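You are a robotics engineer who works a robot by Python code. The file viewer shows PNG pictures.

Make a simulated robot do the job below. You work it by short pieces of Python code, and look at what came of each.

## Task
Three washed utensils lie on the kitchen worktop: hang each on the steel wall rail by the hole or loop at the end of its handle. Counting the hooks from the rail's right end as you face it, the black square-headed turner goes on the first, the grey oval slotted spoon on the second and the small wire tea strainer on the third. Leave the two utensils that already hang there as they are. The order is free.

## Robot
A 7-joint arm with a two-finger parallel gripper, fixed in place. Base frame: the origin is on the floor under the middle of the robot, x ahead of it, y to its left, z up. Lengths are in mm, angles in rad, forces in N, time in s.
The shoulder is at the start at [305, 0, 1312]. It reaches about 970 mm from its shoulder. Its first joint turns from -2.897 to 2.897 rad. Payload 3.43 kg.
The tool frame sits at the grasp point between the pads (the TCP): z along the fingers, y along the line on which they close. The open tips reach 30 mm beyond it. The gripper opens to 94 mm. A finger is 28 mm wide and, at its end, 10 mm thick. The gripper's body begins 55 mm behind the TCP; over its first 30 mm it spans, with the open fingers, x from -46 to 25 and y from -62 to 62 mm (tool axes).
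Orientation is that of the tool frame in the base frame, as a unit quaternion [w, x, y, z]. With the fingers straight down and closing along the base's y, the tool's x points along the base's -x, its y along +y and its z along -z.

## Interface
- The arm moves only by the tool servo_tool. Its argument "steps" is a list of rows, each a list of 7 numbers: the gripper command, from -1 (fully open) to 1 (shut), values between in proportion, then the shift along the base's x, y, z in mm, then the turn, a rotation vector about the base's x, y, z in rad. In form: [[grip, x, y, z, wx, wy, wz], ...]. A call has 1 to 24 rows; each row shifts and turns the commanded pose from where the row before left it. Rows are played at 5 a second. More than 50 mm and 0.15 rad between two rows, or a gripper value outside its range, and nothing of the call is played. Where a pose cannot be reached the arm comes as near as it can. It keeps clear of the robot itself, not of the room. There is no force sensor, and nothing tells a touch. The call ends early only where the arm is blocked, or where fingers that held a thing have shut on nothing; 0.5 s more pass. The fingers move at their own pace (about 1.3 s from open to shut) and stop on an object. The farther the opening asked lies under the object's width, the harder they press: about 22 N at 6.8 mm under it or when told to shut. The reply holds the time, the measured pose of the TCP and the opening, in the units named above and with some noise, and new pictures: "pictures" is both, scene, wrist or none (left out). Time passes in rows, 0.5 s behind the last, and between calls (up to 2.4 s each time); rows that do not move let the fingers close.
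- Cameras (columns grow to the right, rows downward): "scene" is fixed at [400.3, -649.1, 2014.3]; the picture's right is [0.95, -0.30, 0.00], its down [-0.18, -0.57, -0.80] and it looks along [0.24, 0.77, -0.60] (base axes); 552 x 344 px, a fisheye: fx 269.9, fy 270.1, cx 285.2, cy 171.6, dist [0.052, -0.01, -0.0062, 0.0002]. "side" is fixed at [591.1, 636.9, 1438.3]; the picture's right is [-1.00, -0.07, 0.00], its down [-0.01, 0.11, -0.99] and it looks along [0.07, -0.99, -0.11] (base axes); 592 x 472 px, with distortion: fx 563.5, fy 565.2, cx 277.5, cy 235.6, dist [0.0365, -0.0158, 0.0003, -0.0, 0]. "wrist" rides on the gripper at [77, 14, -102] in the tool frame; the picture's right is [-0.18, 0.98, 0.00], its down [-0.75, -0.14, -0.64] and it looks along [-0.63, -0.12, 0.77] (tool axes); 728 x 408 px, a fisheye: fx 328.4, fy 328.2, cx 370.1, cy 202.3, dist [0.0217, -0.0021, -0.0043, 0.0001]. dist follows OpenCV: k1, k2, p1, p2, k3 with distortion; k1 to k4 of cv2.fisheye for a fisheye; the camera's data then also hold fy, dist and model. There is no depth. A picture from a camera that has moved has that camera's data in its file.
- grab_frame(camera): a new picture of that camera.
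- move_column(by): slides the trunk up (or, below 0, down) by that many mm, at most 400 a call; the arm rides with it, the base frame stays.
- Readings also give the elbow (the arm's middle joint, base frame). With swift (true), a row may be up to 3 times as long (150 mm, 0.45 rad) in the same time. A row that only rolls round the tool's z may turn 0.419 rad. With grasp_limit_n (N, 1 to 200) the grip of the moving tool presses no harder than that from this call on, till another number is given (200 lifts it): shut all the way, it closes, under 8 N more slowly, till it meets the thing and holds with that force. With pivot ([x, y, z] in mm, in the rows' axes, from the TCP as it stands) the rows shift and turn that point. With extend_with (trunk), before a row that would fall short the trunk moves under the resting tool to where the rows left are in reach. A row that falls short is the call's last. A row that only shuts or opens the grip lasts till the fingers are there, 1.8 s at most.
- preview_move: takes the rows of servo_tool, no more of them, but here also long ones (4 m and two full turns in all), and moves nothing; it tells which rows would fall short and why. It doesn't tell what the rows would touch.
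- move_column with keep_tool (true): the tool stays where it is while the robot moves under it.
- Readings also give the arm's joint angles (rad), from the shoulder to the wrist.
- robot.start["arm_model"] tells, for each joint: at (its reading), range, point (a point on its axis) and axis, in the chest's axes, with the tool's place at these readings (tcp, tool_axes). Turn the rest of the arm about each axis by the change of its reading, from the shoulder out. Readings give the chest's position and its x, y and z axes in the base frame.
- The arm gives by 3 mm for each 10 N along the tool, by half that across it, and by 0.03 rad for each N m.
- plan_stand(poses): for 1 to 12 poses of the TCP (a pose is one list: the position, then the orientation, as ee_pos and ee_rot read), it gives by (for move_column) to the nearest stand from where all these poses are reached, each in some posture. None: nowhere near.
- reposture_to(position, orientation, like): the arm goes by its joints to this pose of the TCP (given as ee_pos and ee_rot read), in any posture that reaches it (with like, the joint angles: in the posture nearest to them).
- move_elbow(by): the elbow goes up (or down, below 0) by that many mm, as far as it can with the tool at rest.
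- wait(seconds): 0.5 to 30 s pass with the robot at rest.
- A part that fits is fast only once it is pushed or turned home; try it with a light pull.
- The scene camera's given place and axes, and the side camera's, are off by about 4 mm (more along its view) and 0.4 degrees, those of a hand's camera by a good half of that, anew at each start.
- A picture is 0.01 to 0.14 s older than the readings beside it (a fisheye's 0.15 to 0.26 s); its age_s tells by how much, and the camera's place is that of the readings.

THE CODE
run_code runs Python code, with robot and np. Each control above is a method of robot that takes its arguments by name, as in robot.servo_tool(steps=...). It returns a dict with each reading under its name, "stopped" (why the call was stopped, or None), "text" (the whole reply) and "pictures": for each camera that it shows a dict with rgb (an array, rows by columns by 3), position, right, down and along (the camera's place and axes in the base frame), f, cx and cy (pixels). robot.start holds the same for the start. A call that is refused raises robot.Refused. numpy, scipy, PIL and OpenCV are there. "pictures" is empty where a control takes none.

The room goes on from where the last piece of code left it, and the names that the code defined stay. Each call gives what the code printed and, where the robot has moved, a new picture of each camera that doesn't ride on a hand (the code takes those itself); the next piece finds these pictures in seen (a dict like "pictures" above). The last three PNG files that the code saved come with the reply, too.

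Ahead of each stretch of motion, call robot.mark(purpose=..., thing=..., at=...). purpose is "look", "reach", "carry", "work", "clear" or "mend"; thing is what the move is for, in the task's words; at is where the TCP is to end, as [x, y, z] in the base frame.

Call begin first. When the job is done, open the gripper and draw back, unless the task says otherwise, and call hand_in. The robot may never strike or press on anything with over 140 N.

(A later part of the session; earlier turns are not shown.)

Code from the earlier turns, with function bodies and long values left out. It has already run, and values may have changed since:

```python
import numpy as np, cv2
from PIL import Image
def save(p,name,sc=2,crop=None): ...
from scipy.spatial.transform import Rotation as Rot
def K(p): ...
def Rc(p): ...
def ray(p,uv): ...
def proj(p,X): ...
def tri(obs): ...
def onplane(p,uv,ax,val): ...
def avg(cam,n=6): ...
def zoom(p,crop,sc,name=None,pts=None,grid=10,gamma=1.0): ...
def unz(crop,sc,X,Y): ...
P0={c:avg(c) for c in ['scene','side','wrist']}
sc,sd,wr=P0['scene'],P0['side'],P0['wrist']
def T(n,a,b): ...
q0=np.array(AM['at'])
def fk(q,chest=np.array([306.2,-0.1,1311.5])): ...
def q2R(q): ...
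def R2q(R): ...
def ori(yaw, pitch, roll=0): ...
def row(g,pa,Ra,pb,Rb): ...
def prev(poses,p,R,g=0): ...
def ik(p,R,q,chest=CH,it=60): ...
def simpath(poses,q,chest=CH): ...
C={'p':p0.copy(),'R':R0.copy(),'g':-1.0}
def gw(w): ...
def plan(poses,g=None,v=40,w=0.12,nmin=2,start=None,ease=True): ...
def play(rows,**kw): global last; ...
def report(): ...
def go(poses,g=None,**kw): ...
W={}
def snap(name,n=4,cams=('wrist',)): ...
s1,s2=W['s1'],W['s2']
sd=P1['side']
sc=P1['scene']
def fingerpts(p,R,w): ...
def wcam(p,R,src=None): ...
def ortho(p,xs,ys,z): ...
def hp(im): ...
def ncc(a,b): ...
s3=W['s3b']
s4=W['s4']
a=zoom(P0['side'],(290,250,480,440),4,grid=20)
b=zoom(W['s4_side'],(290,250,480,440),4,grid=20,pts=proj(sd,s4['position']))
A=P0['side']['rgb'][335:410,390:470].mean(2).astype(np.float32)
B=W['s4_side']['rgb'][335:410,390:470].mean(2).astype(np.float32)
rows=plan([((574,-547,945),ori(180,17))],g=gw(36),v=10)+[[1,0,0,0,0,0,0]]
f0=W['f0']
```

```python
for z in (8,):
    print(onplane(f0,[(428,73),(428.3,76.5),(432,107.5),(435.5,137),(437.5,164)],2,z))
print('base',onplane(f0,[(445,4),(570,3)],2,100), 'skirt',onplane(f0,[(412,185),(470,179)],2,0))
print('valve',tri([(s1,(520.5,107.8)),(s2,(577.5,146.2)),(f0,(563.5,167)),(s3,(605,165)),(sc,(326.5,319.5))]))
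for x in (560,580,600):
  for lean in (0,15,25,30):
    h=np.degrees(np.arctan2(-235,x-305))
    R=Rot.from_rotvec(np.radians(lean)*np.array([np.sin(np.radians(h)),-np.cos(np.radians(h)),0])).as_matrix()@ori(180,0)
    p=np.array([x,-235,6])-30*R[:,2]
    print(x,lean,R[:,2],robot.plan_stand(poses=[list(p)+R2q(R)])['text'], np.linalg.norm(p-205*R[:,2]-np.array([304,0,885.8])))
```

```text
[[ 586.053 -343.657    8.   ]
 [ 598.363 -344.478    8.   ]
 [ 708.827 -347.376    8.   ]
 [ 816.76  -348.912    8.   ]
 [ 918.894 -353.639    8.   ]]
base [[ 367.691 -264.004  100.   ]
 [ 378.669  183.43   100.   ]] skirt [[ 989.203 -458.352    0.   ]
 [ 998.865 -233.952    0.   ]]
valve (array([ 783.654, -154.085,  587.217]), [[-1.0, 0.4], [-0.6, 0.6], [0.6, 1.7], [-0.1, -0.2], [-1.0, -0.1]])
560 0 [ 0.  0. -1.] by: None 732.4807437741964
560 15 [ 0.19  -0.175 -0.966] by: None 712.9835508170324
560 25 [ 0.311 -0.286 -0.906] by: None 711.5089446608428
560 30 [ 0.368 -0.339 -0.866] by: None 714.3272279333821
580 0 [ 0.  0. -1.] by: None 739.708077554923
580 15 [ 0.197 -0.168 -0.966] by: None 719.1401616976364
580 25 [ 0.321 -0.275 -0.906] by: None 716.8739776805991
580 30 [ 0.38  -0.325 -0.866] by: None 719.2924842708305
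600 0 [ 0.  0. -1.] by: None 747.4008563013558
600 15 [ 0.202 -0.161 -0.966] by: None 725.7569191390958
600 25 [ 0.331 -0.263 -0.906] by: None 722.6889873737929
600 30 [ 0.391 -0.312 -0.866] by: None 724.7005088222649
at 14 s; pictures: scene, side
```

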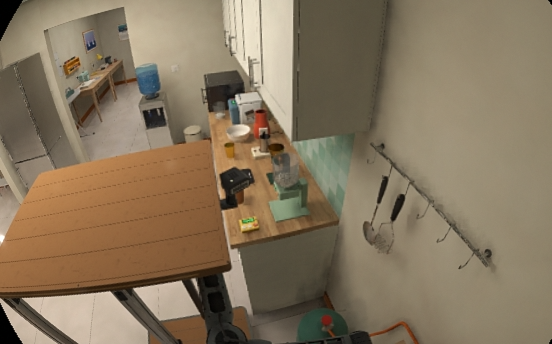

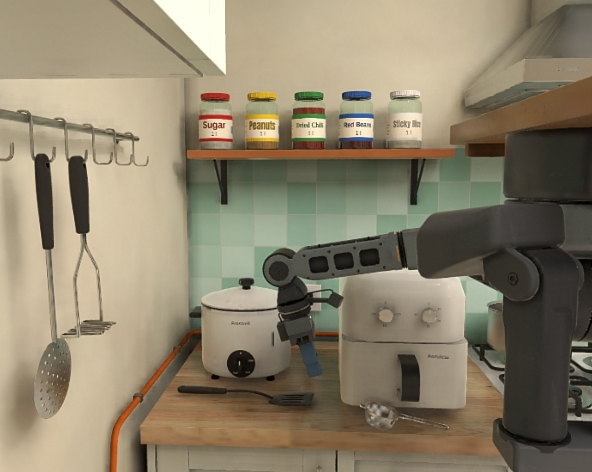

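```python
def leanR(tip,lean,yaw=180):
    h=np.arctan2(tip[1],tip[0]-305)
    return Rot.from_rotvec(np.radians(lean)*np.array([np.sin(h),-np.cos(h),0])).as_matrix()@ori(yaw,0)
for xy in [(600,-344),(520,-200),(480,0)]:
  for z in (600,400,300,200,150,100,70,50,30,6):
    R=leanR(xy,25 if xy[0]>550 else 12);p=np.array([*xy,z])-30*R[:,2]
    print(xy,z,robot.plan_stand(poses=[p.tolist()+[float(v) for v in R2q(R)]])['text'], round(np.linalg.norm(p-205*R[:,2]-np.array([304,0,885.8]))))
```

```text
(600, -344) 600 by: 0.0 362
(600, -344) 400 by: -200.0 447
(600, -344) 300 by: -300.0 514
(600, -344) 200 by: -400.0 591
(600, -344) 150 by: -400.0 632
(600, -344) 100 by: -400.0 674
(600, -344) 70 by: -400.0 699
(600, -344) 50 by: None 717
(600, -344) 30 by: None 734
(600, -344) 6 by: None 755
(520, -200) 600 by: 0.0 252
(520, -200) 400 by: -200.0 355
(520, -200) 300 by: -300.0 432
(520, -200) 200 by: -400.0 518
(520, -200) 150 by: -400.0 562
(520, -200) 100 by: -400.0 608
(520, -200) 70 by: -400.0 635
(520, -200) 50 by: -400.0 654
(520, -200) 30 by: -400.0 672
(520, -200) 6 by: -400.0 695
(480, 0) 600 by: 0.0 139
(480, 0) 400 by: -100.0 286
(480, 0) 300 by: -200.0 378
(480, 0) 200 by: -300.0 473
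(480, 0) 150 by: -400.0 522
(480, 0) 100 by: -400.0 570
(480, 0) 70 by: -400.0 600
(480, 0) 50 by: -400.0 619
(480, 0) 30 by: None 639
(480, 0) 6 by: None 662
at 14 s; pictures: scene, side
```

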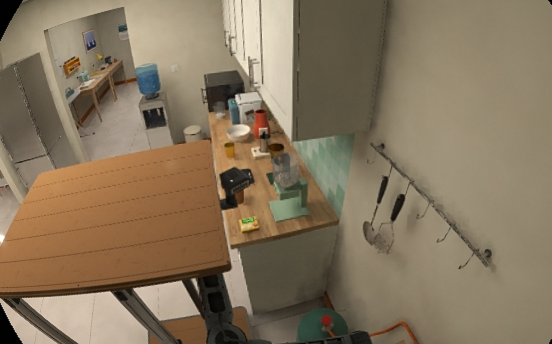

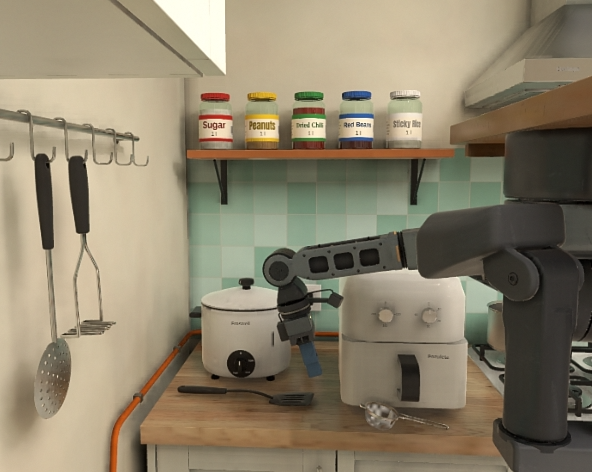

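```python
for q4 in (0.035,0.1,0.2,0.3,0.4,0.5):
    q=q0.copy();q[3]=q4;J=fk(q)[2];print(q4,np.linalg.norm(J[5][0]-J[1][0]))
sh=np.array(last['chest position'])+[-2,0.3,1.3]
u=np.array([296,-344,-878.]);u/=np.linalg.norm(u)
Rl=leanR((600,-344),27)
for D in (730,745,755,760,764,770,780):
    r=prev([((560,-300,1000),ori(180,0)),(sh+u*800,Rl),(sh+u*(D+205),Rl)],C['p'],C['R'],g=1);print(D,r['text'])
s5=W['s5'];F=fingerpts(s5['ee'],s5['cR'],s5['w'])
zoom(W['s5_side'],(280,375,360,435),14,'a.png',pts=proj(sd,F),gamma=.7)
Image.fromarray(np.vstack([(255*(ortho(p,np.arange(x0,x0+150,.125),np.arange(y0+25,y0-25,-.125),919)/255.)**.6).astype(np.uint8) for p,x0,y0 in ((s2,555,-527),(s4,499.5,-550),(s5,499.5,-549))])).save('b.png')
```

```text
0.035 761.3216929700594
0.1 763.0265657177166
0.2 764.0810613503598
0.3 763.2325020069361
0.4 760.4830312195068
0.5 755.8395950773952
730 every row is in reach
745 every row is in reach
755 every row is in reach
760 every row is in reach
764 every row is in reach
770 would fall short: row 3 (row 3: the arm is stretched; short by 3.0 mm and 0.0 rad; the last pose is in reach with the trunk moved by -100.0 mm; with extend_with the robot looks for a place from which the rows are in reach)
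780 would fall short: row 3 (row 3: the arm is stretched; short by 13.0 mm and 0.0 rad; the last pose is in reach with the trunk moved by -100.0 mm; with extend_with the robot looks for a place from which the rows are in reach)
at 14 s; pictures: scene, side, a.png, b.png
```

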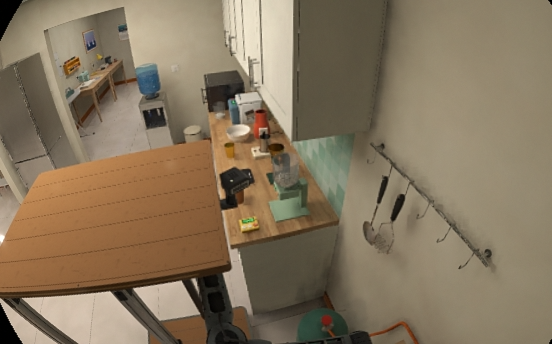

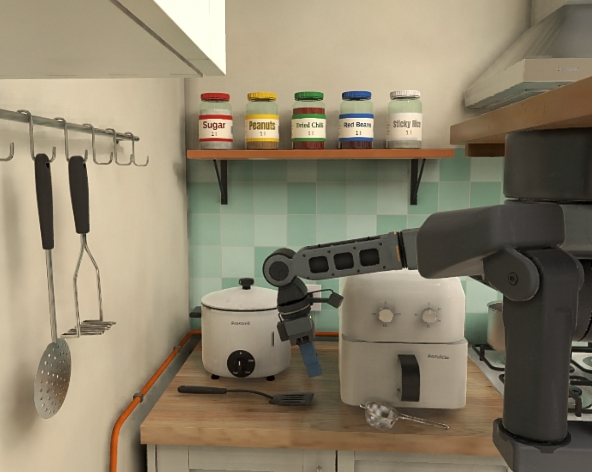

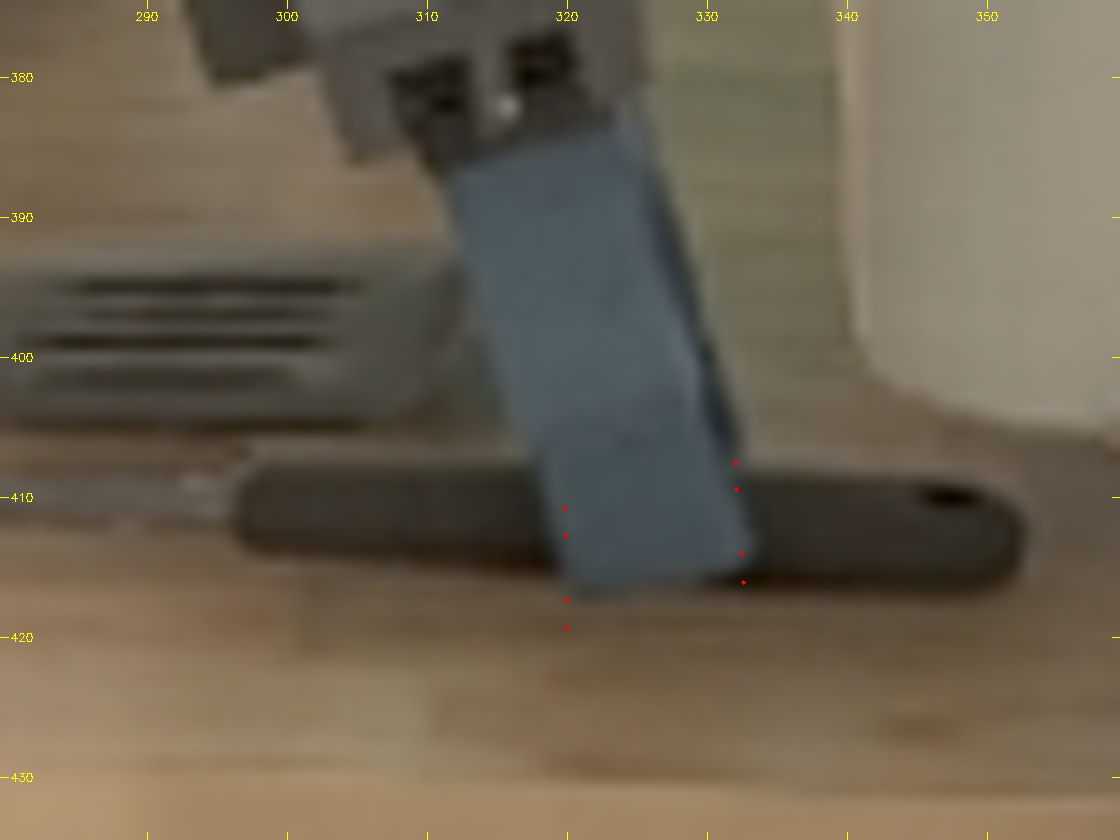

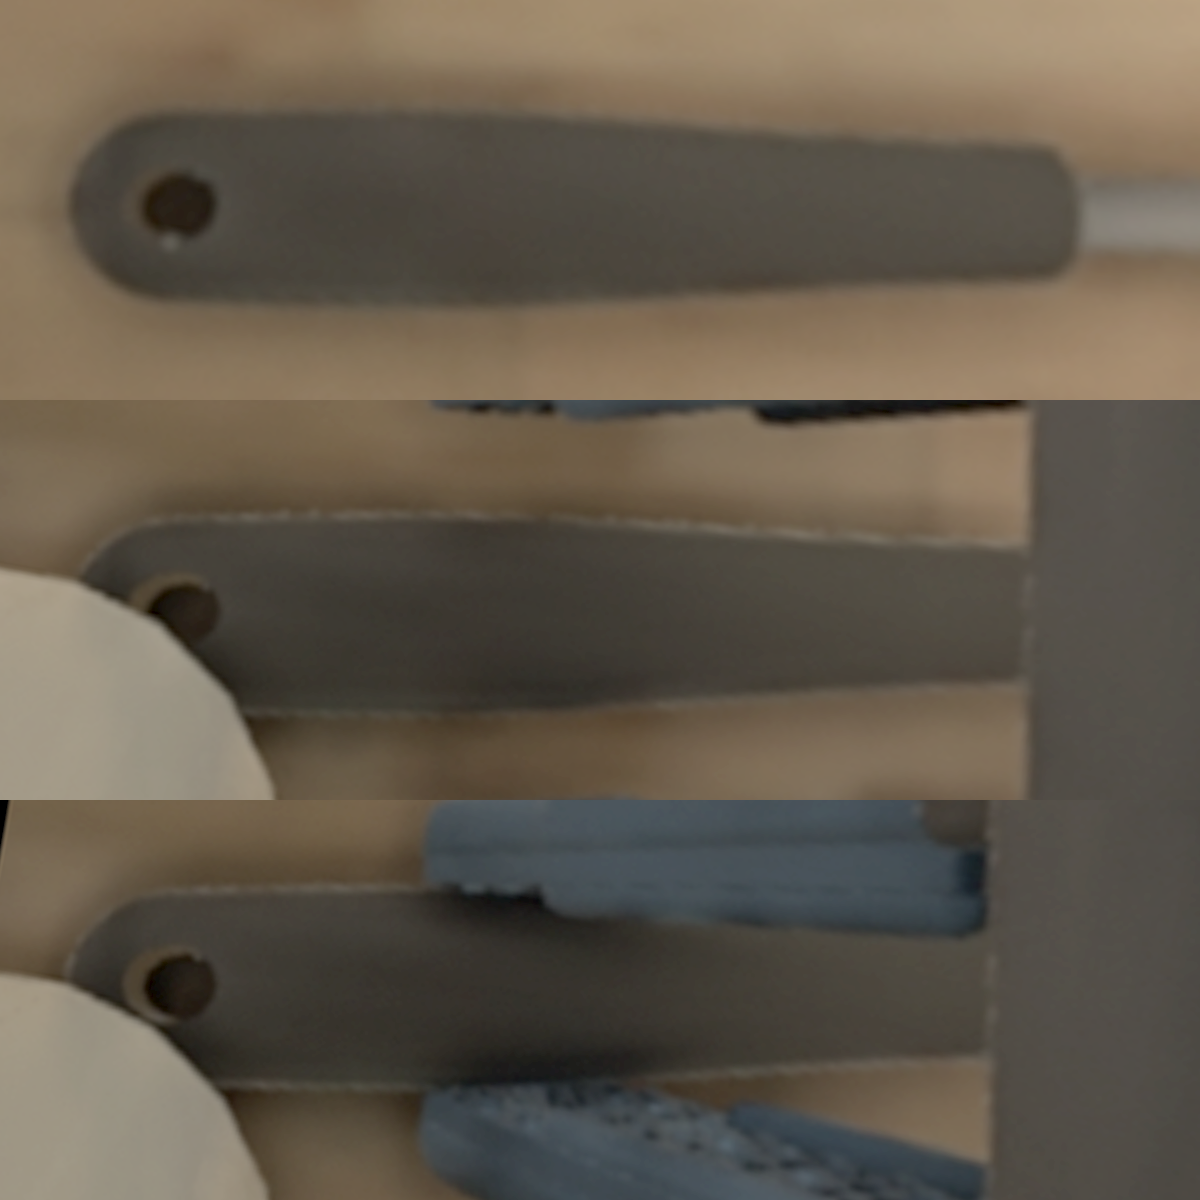

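```python
from scipy.optimize import least_squares
def linedist(p,uv,c):
    d=ray(p,uv)[:2];d/=np.linalg.norm(d);v=np.array(c)-p['position'][:2];return abs(d[0]*v[1]-d[1]*v[0])
for uv in [(460,150),(470,167),(500,80),(520,82.5)]: print(uv,linedist(f0,uv,(784,-154)))
# hose: points in start wrist picture against curve in f0 / scene
hw=np.array([(712,0),(665,30),(640,75),(612,170),(588,262),(520,325),(455,380),(342,413)])/2.5
hs=np.array([(333,333.5),(345,337),(370,334),(385,329),(401,321.5),(408,328),(417,343)])
hsd=np.array([np.interp(np.linspace(0,6,200),np.arange(7),hs[:,i]) for i in (0,1)]).T
for uv in hw:
    best=min([tri([(wr,uv),(sc,q)]) for q in hsd],key=lambda t:np.abs(t[1]).sum());print(best)
qc=np.array(last['joint angles'])
path=[((540,-350,1020),ori(180,5)),((520,-300,850),leanR((520,-300),5)),((525,-300,640),leanR((520,-300),10))]
simpath(path,qc);print(prev(path,C['p'],C['R'])['text'])
```

```text
(460, 150) 143.748305356802
(470, 167) 153.49529225240008
(500, 80) 155.08542218012548
(520, 82.5) 155.6983018090653
(array([ 793.838, -225.309,  533.24 ]), [[-0.8, 4.0], [-2.1, -0.0]])
(array([ 798.316, -258.635,  600.847]), [[0.0, -0.0], [0.0, -0.0]])
(array([ 835.86 , -294.111,  613.682]), [[-0.0, 0.1], [-0.0, 0.0]])
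(array([ 916.55 , -334.674,  667.085]), [[-0.0, 0.2], [-0.1, 0.0]])
(array([ 985.082, -363.462,  733.222]), [[-0.0, -0.1], [0.1, -0.0]])
(array([ 987.739, -390.26 ,  849.657]), [[-0.0, -0.1], [0.0, -0.0]])
(array([ 986.727, -416.833,  933.728]), [[-0.0, -0.0], [0.0, -0.0]])
(array([ 949.858, -463.779, 1018.489]), [[-0.0, -0.0], [0.0, -0.0]])
(540, -350, 1020) [ 1.92  1.5  -1.77  2.12  1.42 -1.53  0.22] 0.0 elbow [ 205. -390. 1276.]
(520, -300, 850) [ 2.01  1.24 -2.12  2.14  0.9  -1.29  0.31] 0.0 elbow [ 174. -353. 1163.]
(525, -300, 640) [ 1.97  0.93 -2.33  1.63  0.55 -0.96  0.27] 0.0 elbow [ 212. -294. 1050.]
every row is in reach
at 14 s; pictures: scene, side
```

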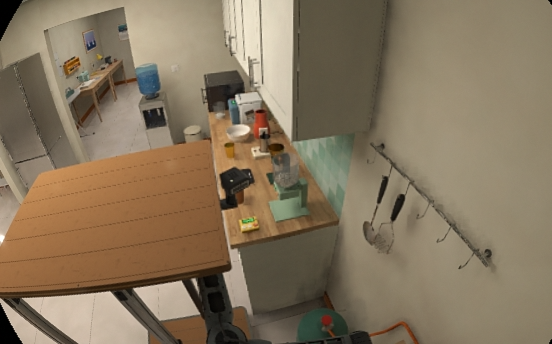

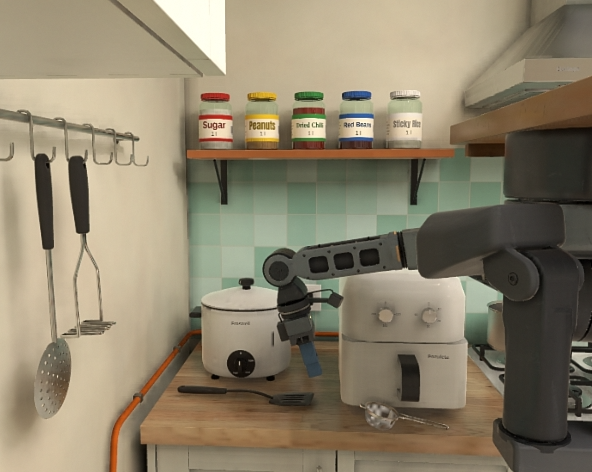

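```python
print('post',onplane(sc,[(125,290),(8,298),(230,264)],2,1460))
robot.mark(purpose='mend',thing='grey oval slotted spoon',at=[598,-338,40])
path=[((570,-370,1010),ori(180,5)),((555,-325,850),leanR((555,-320),7)),((555,-322,600),leanR((555,-320),14))]
simpath(path,qc)
go(path,g=gw(45),v=45)
snap('f1',4,('wrist',));zoom(W['f1'],(0,0,728,408),2,'a.png',gamma=.8,grid=40)
```

```text
post [[ 112.567 -276.765 1460.   ]
 [-300.334 -271.944 1460.   ]
 [ 383.005 -255.579 1460.   ]]
(570, -370, 1010) [ 1.84  1.48 -1.77  2.    1.42 -1.52  0.18] 0.0 elbow [ 234. -396. 1270.]
(555, -325, 850) [ 1.94  1.24 -2.07  2.04  0.91 -1.27  0.3 ] 0.0 elbow [ 202. -362. 1164.]
(555, -322, 600) [ 1.87  0.85 -2.28  1.43  0.5  -0.84  0.27] 0.0 elbow [ 248. -282. 1029.]
time_s: 17.5
ee_pos: [556.5, -322.9, 600.6]
ee_rot: [0.075, -0.001, 0.993, -0.094]
gripper_width: 44.9
joint angles: [1.878, 0.852, -2.276, 1.431, 0.499, -0.841, 0.262]
elbow: [248.8, -283.2, 1026.8]
joints allow a turn about the tool's z of: [3.665, -3.665]
trunk travel left (down, up): [-428.0, 62.0]
chest position: [306.9, -0.4, 1311.7]
chest axes: [[1.0, 0.0, -0.0011], [0.0, 1.0, 0.0006], [0.0011, -0.0006, 1.0]]
cmd [ 555. -322.  600.] err [ 1.5 -0.9  0.6] [0.004 0.    0.002]
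at 18 s; pictures: scene, side, a.png
```

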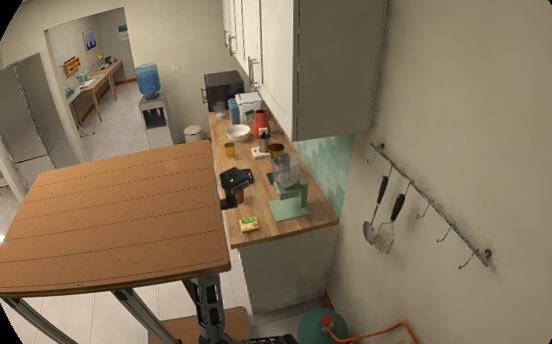

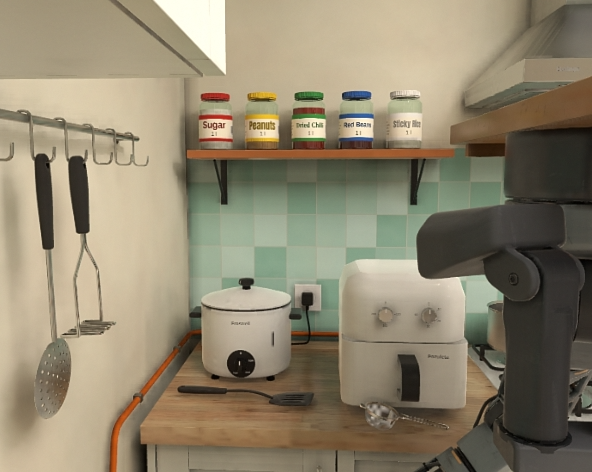

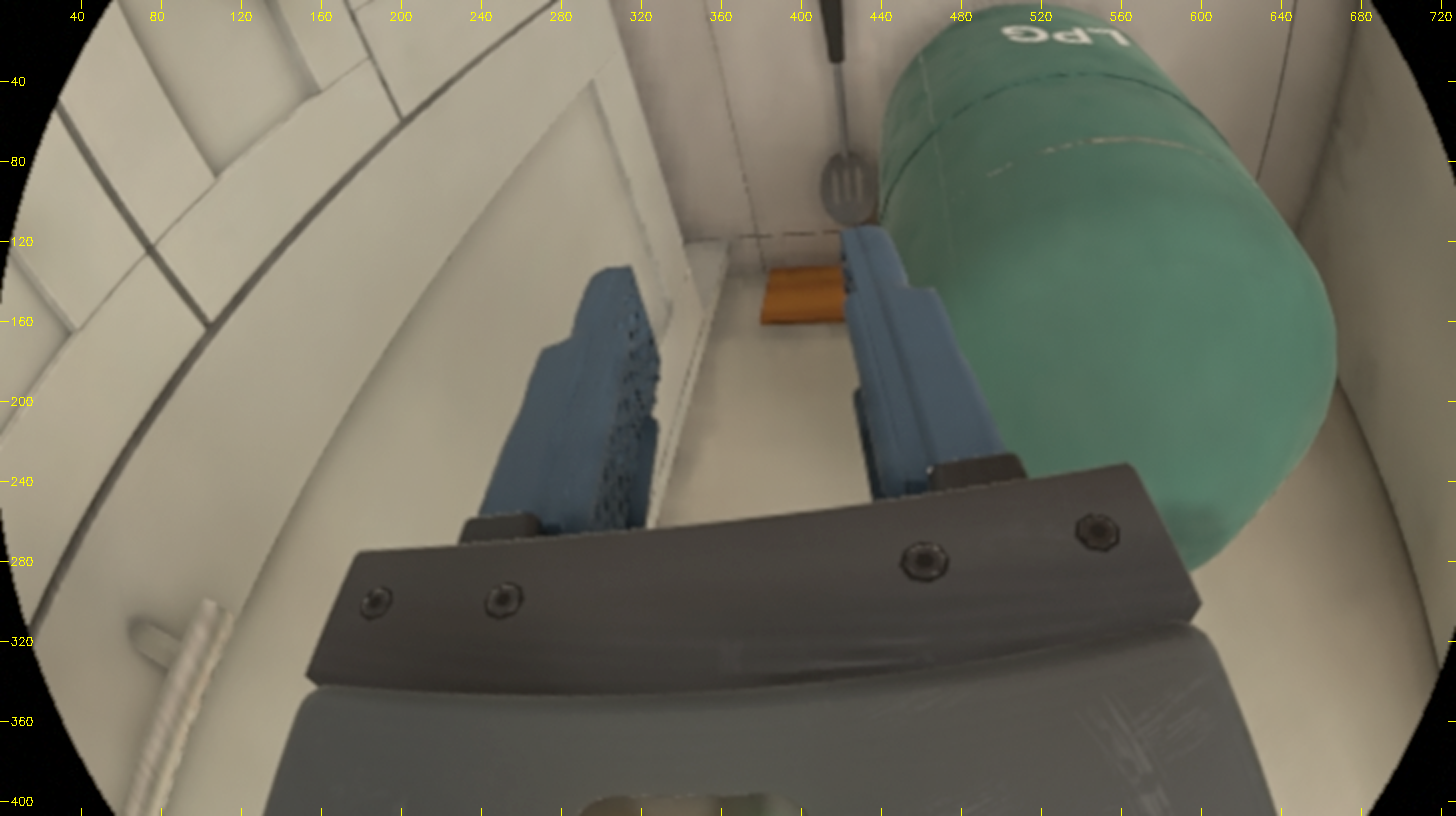

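```python
print('counter',onplane(sc,[(230,243),(338,218)],2,910))
print('head',tri([(sc,(236,180)),(sd,(480,243))]))
print('head front',tri([(sc,(243,187)),(sd,(420,275))]),tri([(sc,(252,175)),(sd,(420,240))]))
f1=W['f1']
print(tri([(f0,(432,107.5)),(f1,(418.5,31))]),onplane(f1,[(418.5,31),(421.5,76),(426,112)],2,8))
zoom(avg('scene'),(200,150,290,260),10,'a.png',gamma=.6)
```

```text
counter [[387.448 265.296 910.   ]
 [999.98  261.736 910.   ]]
head (array([ 459.748,  171.656, 1381.072]), [[-0.4, -0.1], [-1.8, 0.3]])
head front (array([ 492.401,  154.689, 1351.892]), [[2.5, -0.1], [11.7, -0.4]]) (array([ 516.958,  181.168, 1384.369]), [[-2.3, 0.1], [-11.6, 0.1]])
(array([ 709.896, -346.148,    7.04 ]), [[0.3, 0.2], [-0.6, -0.4]]) [[ 710.548 -344.995    8.   ]
 [ 820.252 -351.058    8.   ]
 [ 920.67  -350.211    8.   ]]
at 18 s; pictures: a.png
```

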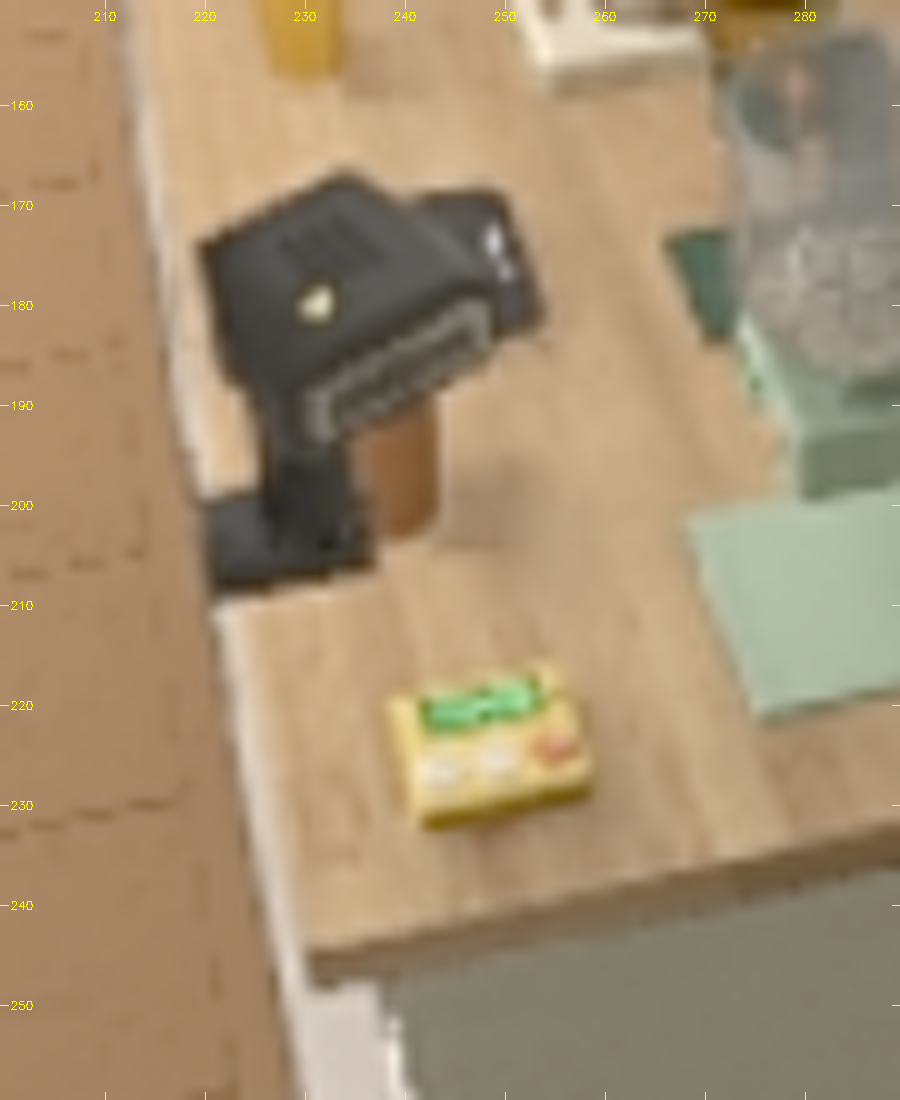

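```python
def sync():
    C['p']=np.array(last['ee_pos']);C['R']=q2R(last['ee_rot'])
last=robot.move_column(by=-400);print(last['text'])
if not last['stopped']:
    last=robot.move_column(by=float(last['trunk travel left (down, up)'][0]));print(last['text'])
sync()
snap('f2',4,('wrist',));zoom(W['f2'],(0,0,728,408),2,'a.png',gamma=.8,grid=40)
```

```text
time_s: 23.0
ee_pos: [556.0, -321.4, 201.8]
ee_rot: [0.075, -0.001, 0.993, -0.094]
gripper_width: 44.9
joint angles: [1.868, 0.859, -2.283, 1.431, 0.503, -0.838, 0.278]
elbow: [248.7, -284.4, 631.7]
trunk travel left (down, up): [-28.0, 462.0]
chest position: [306.7, -0.1, 912.3]
chest axes: [[1.0, 0.0, -0.0011], [0.0, 1.0, 0.0006], [0.0011, -0.0006, 1.0]]
time_s: 24.5
ee_pos: [555.6, -321.3, 184.5]
ee_rot: [0.075, -0.001, 0.993, -0.094]
gripper_width: 44.9
joint angles: [1.869, 0.859, -2.285, 1.433, 0.501, -0.836, 0.279]
elbow: [248.1, -283.1, 612.7]
trunk travel left (down, up): [-12.0, 478.0]
chest position: [305.8, -2.2, 896.5]
chest axes: [[1.0, 0.0, -0.0011], [0.0, 1.0, 0.0006], [0.0011, -0.0006, 1.0]]
stopped: the arm was blocked (the scanner: something stands in the trunk's way); the commanded pose is now the measured one
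at 25 s; pictures: scene, side, a.png
```

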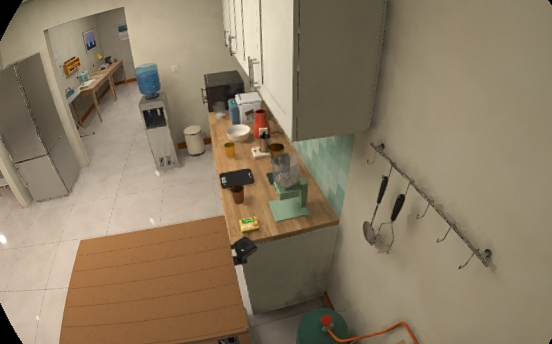

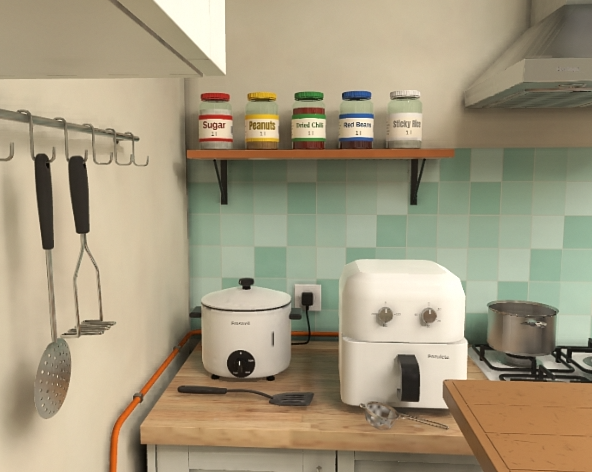

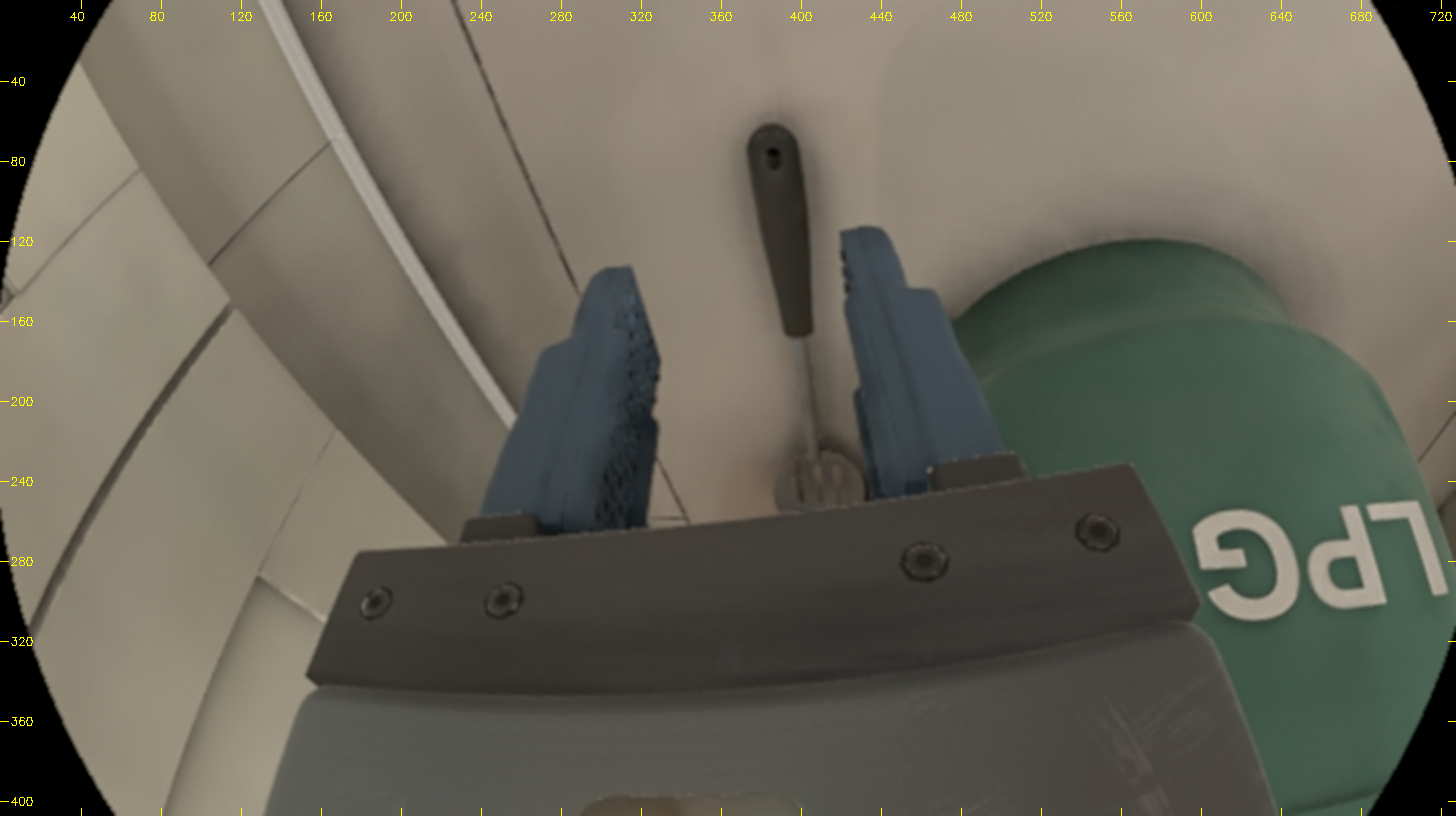

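```python
f2=W['f2']
zoom(f2,(350,50,450,260),5,'a.png',gamma=.6)
print(onplane(f2,[(386.5,77)],2,15.5),onplane(f2,[(385.5,62),(399,167),(406,227)],2,9))
SH=np.array([304.2,-0.8,897.6])
def tipR(yaw,along,cross):
    # yaw: heading of camera side; along: lean toward camera side; cross: roll about heading
    return ori(yaw,along,cross)
hole=np.array([599.,-343,8])
for yaw in (178,168,158,148):
  for al in (-12,-16,-20,-25):
    out=[]
    for cr in (6,10,14,18):
        R=ori(yaw,al,cr)
        hd=-np.array([np.cos(np.radians(yaw)),np.sin(np.radians(yaw)),0])
        c=hole+hd*0
        for z in np.arange(0,30,.25):
            c[2]=z;p=c-R@np.array([14,0,30])
            if fingerpts(p,R,30)[:,2].min()>0 and np.linalg.norm(p-208*R[:,2]-SH)<763: break
        F=fingerpts(p,R,23)
        out.append((cr,round(F[1,2],1),round(F[5,2],1),round(np.linalg.norm(p-208*R[:,2]-SH))))
    print(yaw,al,R[:,2],np.array(out).tolist())
```

```text
[[ 596.987 -343.216   15.5  ]] [[ 585.476 -342.896    9.   ]
 [ 711.72  -349.168    9.   ]
 [ 824.182 -354.405    9.   ]]
178 -12 [ 0.197 -0.309 -0.93 ] [[6.0, 18.3, 20.7, 763.0], [10.0, 12.3, 16.2, 763.0], [14.0, 8.0, 13.5, 763.0], [18.0, 5.2, 12.3, 763.0]]
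178 -16 [ 0.265 -0.306 -0.914] [[6.0, 14.8, 17.2, 763.0], [10.0, 9.0, 13.0, 763.0], [14.0, 4.7, 10.3, 763.0], [18.0, 4.2, 11.3, 761.0]]
178 -20 [ 0.332 -0.302 -0.894] [[6.0, 13.0, 15.5, 763.0], [10.0, 7.3, 11.2, 763.0], [14.0, 3.5, 9.0, 763.0], [18.0, 4.2, 11.3, 760.0]]
178 -25 [ 0.413 -0.295 -0.862] [[6.0, 13.5, 16.0, 763.0], [10.0, 7.8, 11.7, 763.0], [14.0, 4.0, 9.5, 763.0], [18.0, 4.2, 11.3, 760.0]]
168 -12 [ 0.141 -0.339 -0.93 ] [[6.0, 17.5, 20.0, 763.0], [10.0, 13.0, 17.0, 763.0], [14.0, 10.0, 15.5, 763.0], [18.0, 8.9, 16.1, 763.0]]
168 -16 [ 0.208 -0.348 -0.914] [[6.0, 12.8, 15.2, 763.0], [10.0, 8.3, 12.2, 763.0], [14.0, 5.5, 11.0, 763.0], [18.0, 4.2, 11.3, 763.0]]
168 -20 [ 0.274 -0.355 -0.894] [[6.0, 9.8, 12.2, 763.0], [10.0, 5.5, 9.5, 763.0], [14.0, 3.5, 9.0, 762.0], [18.0, 4.2, 11.3, 761.0]]
168 -25 [ 0.355 -0.362 -0.862] [[6.0, 8.5, 11.0, 763.0], [10.0, 4.3, 8.2, 763.0], [14.0, 3.5, 9.0, 761.0], [18.0, 4.2, 11.3, 760.0]]
158 -12 [ 0.08  -0.358 -0.93 ] [[6.0, 17.8, 20.2, 763.0], [10.0, 14.8, 18.7, 763.0], [14.0, 13.5, 19.0, 763.0], [18.0, 13.9, 21.1, 763.0]]
158 -16 [ 0.144 -0.379 -0.914] [[6.0, 11.8, 14.2, 763.0], [10.0, 9.0, 13.0, 763.0], [14.0, 7.7, 13.3, 763.0], [18.0, 8.2, 15.3, 763.0]]
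158 -20 [ 0.208 -0.397 -0.894] [[6.0, 7.8, 10.2, 763.0], [10.0, 5.0, 9.0, 763.0], [14.0, 4.0, 9.5, 763.0], [18.0, 4.2, 11.3, 763.0]]
158 -25 [ 0.287 -0.418 -0.862] [[6.0, 5.3, 7.7, 763.0], [10.0, 2.5, 6.5, 763.0], [14.0, 3.5, 9.0, 761.0], [18.0, 4.2, 11.3, 761.0]]
148 -12 [ 0.016 -0.367 -0.93 ] [[6.0, 18.8, 21.2, 763.0], [10.0, 17.8, 21.7, 763.0], [14.0, 18.2, 23.8, 763.0], [18.0, 20.4, 27.6, 763.0]]
148 -16 [ 0.076 -0.398 -0.914] [[6.0, 12.3, 14.7, 763.0], [10.0, 11.3, 15.2, 763.0], [14.0, 11.7, 17.3, 763.0], [18.0, 13.7, 20.8, 763.0]]
148 -20 [ 0.136 -0.428 -0.894] [[6.0, 7.3, 9.7, 763.0], [10.0, 6.3, 10.2, 763.0], [14.0, 7.0, 12.5, 763.0], [18.0, 8.9, 16.1, 763.0]]
148 -25 [ 0.21  -0.461 -0.862] [[6.0, 3.8, 6.2, 763.0], [10.0, 2.8, 6.7, 763.0], [14.0, 3.5, 9.0, 763.0], [18.0, 5.2, 12.3, 763.0]]
at 25 s; pictures: a.png
```

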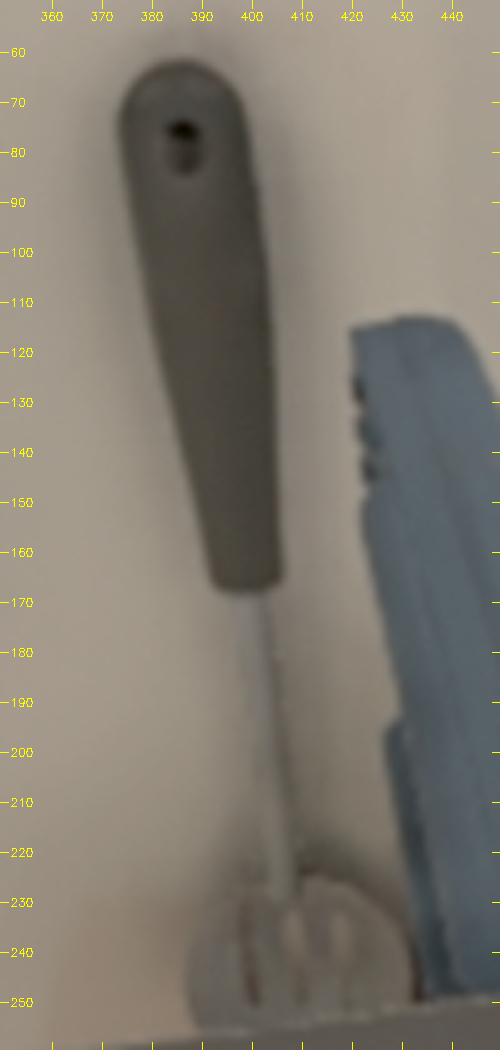

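```python
Rp=ori(171,-21,14)
cp=np.array([600.,-343.5,7.5]);pp=cp-Rp@np.array([14,0,30]);print(pp,np.linalg.norm(pp-208*Rp[:,2]-SH),fingerpts(pp,Rp,34)[:,2])
pa=pp+np.array([-4,3,24])
print(prev([(pa,Rp),(pp,Rp)],C['p'],C['R'])['text'])
robot.mark(purpose='mend',thing='grey oval slotted spoon',at=pp.round().tolist())
go([(pa,Rp)],g=gw(36),v=28)
snap('f3',4,('wrist',));f3=W['f3']
zoom(f3,(250,0,500,270),4,'a.png',gamma=.6,grid=20,pts=proj(f3,[[598,-343.2,15.5],[585.5,-343,9]]))
```

```text
[ 603.54  -335.972   39.544] 761.2676453507665 [13.124  3.387 10.704  0.968 21.349 11.613 23.768 14.032]
every row is in reach
time_s: 26.1
ee_pos: [599.9, -334.5, 63.1]
ee_rot: [0.169, 0.056, 0.975, -0.134]
gripper_width: 36.9
joint angles: [1.55, 0.539, -1.955, 0.709, 0.262, -0.34, 0.375]
elbow: [345.2, -194.4, 545.6]
joints allow a turn about the tool's z of: [3.665, -4.363]
trunk travel left (down, up): [-12.0, 478.0]
chest position: [305.9, -2.1, 896.6]
chest axes: [[1.0, -0.0001, -0.0012], [0.0001, 1.0, 0.0004], [0.0012, -0.0004, 1.0]]
cmd [ 599.54  -332.972   63.544] err [ 0.36  -1.528 -0.444] [ 0.     0.003 -0.004]
at 26 s; pictures: scene, side, a.png
```

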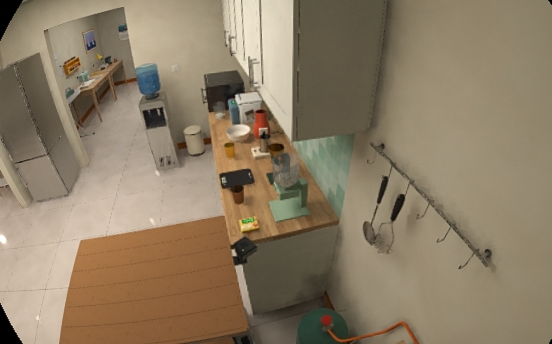

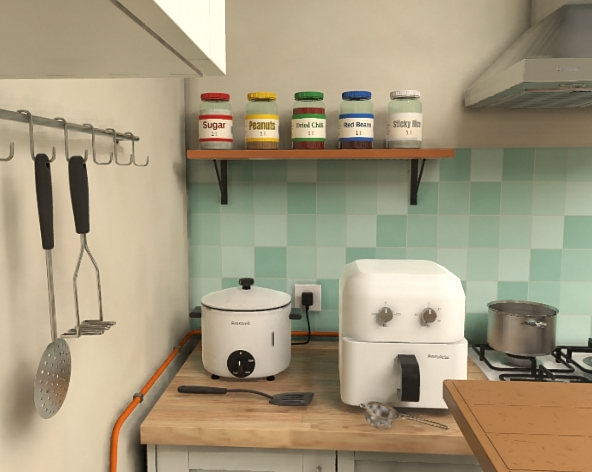

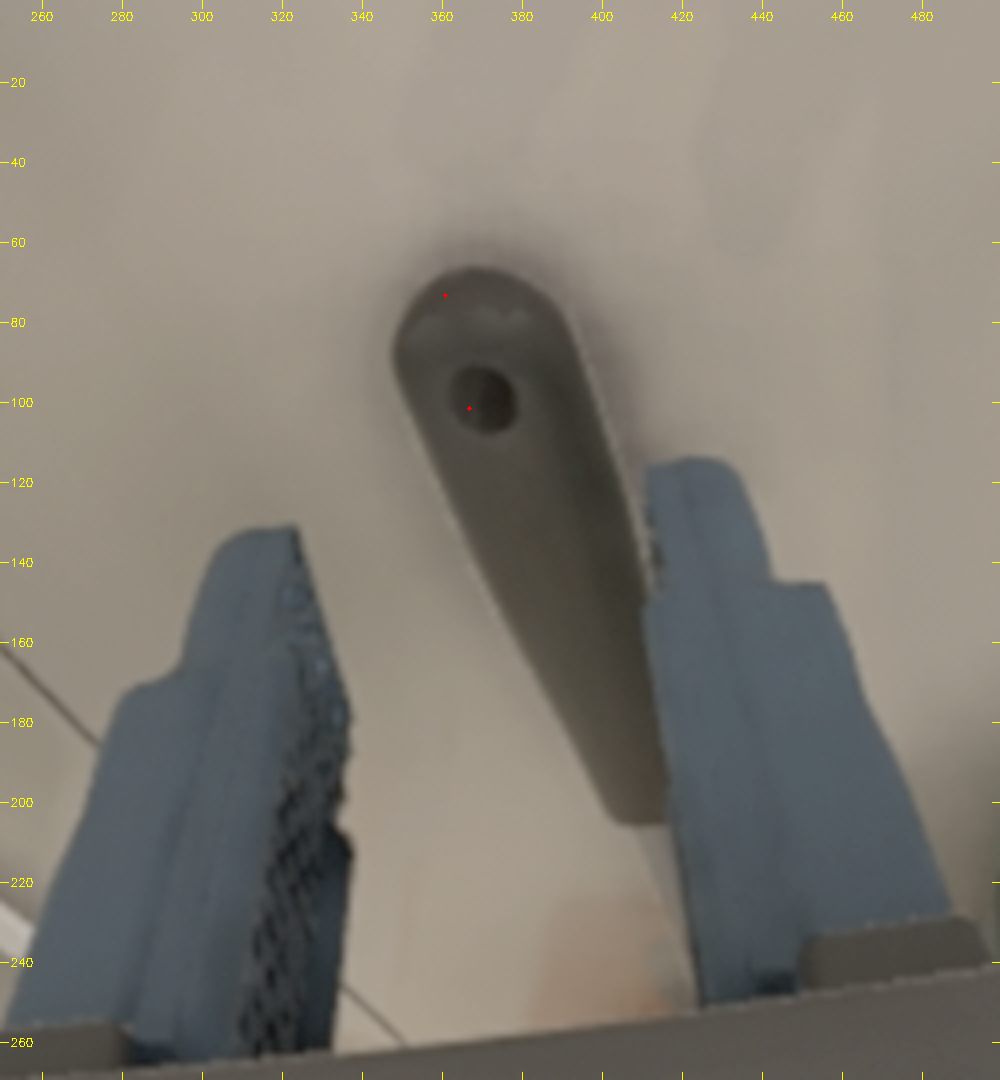

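```python
print(onplane(f3,[(370.5,99.3)],2,15.5))
pp2=pp+np.array([0,2,0.])
rows=plan([(pp2,Rp)],g=gw(33),v=12)+[[1,0,0,-1,0,0,0],[1,0,0,0,0,0,0]]
play(rows,grasp_limit_n=12)
snap('f4',4,('wrist',));f4=W['f4']
zoom(f4,(250,0,500,270),4,'a.png',gamma=.6,grid=20)
```

```text
[[ 596.723 -340.946   15.5  ]]
STOPPED stopped in row 6: the held thing left the tool; the commanded pose is now the measured one
time_s: 28.8
ee_pos: [605.6, -336.4, 39.3]
ee_rot: [0.17, 0.054, 0.975, -0.137]
gripper_width: 9.7
joint angles: [1.168, 0.527, -1.906, 0.318, 0.492, -0.119, 0.414]
elbow: [414.4, -163.5, 544.6]
joints allow a turn about the tool's z of: [5.76, -6.283]
trunk travel left (down, up): [-12.0, 478.0]
chest position: [306.1, -0.1, 895.3]
chest axes: [[1.0, 0.0001, -0.0011], [-0.0001, 1.0, 0.0003], [0.0011, -0.0003, 1.0]]
stopped in row 6: the held thing left the tool; the commanded pose is now the measured one
cmd [ 603.54  -333.972   38.544] err [ 2.06  -2.428  0.756] [-0.006  0.002 -0.001]
at 30 s; pictures: scene, side, a.png
```

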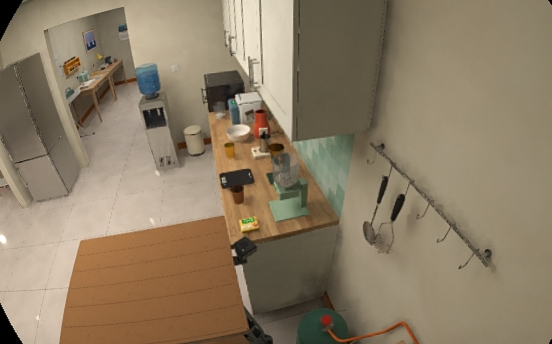

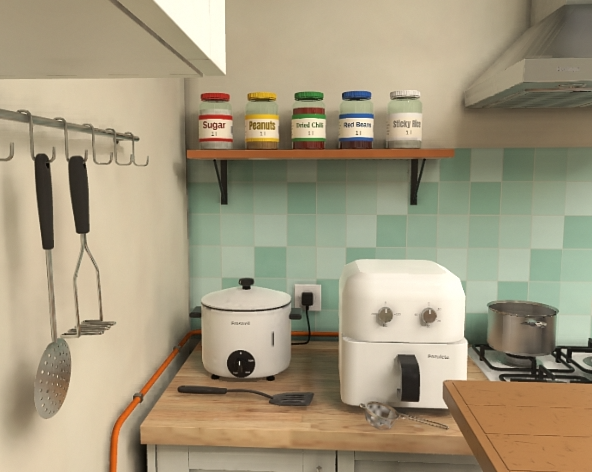

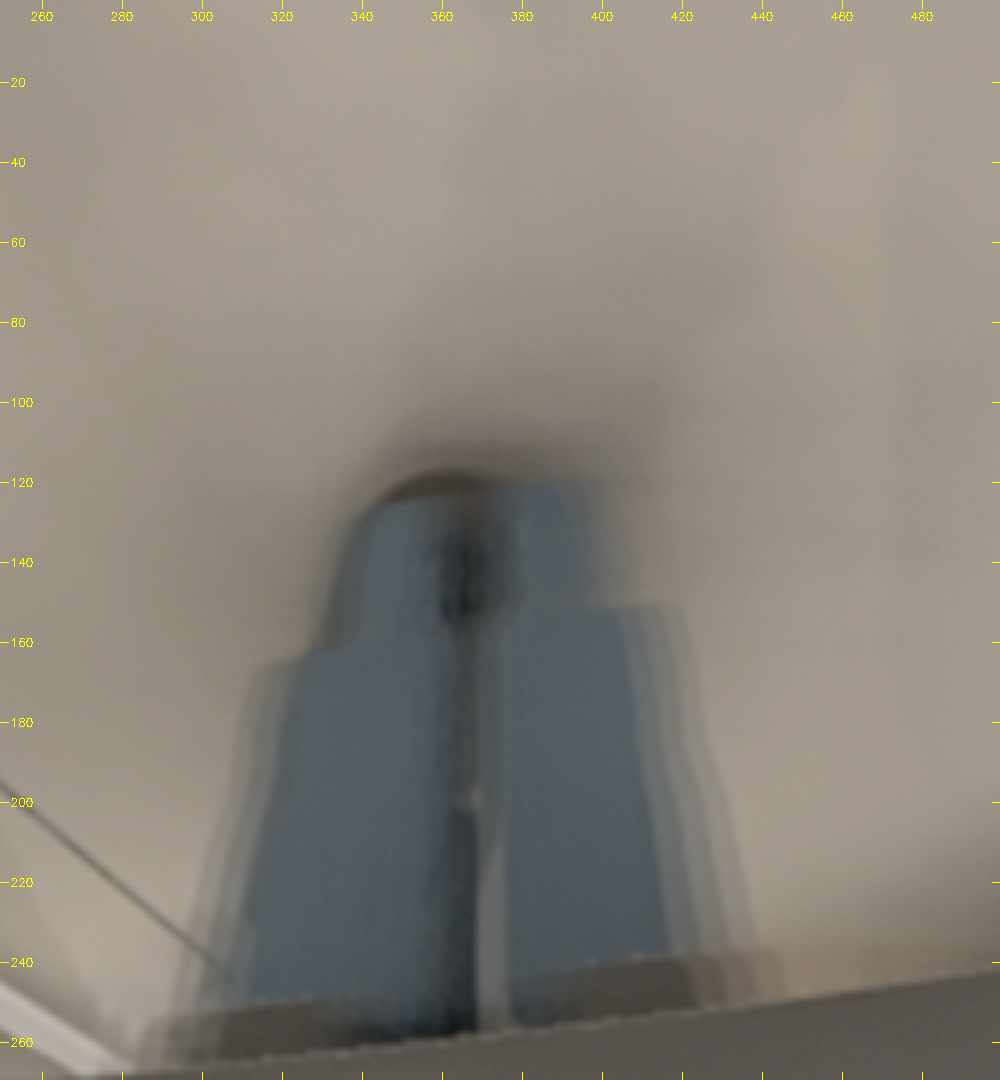

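```python
sync();C['g']=1
snap('f5',4,('wrist',));f5=W['f5']
zoom(f5,(250,50,500,280),5,'a.png',gamma=.6,grid=20)
print(f5['position'],f4['position'])
def wid(p,a,b,X):
    r1,r2=ray(p,a),ray(p,b);return np.arccos(r1@r2)*np.linalg.norm(np.array(X)-p['position'])
Image.fromarray(np.vstack([(255*(ortho(p,np.arange(x0,x0+150,.125),np.arange(y0+25,y0-25,-.125),z)/255.)**.6).astype(np.uint8) for p,x0,y0,z in ((s2,555,-527,919),(f2,575,-343,8),(f3,575,-343,8),(f5,575,-343,8))])).save('b.png')
print(tri([(f2,(386.5,78.5)),(f3,(370.5,99.3))]))
```

```text
[ 503.3 -288.8  100.5] [ 503.275 -288.725  100.35 ]
(array([ 602.192, -344.498,    9.035]), [[0.4, 0.3], [-0.8, -0.4]])
at 30 s; pictures: a.png, b.png
```

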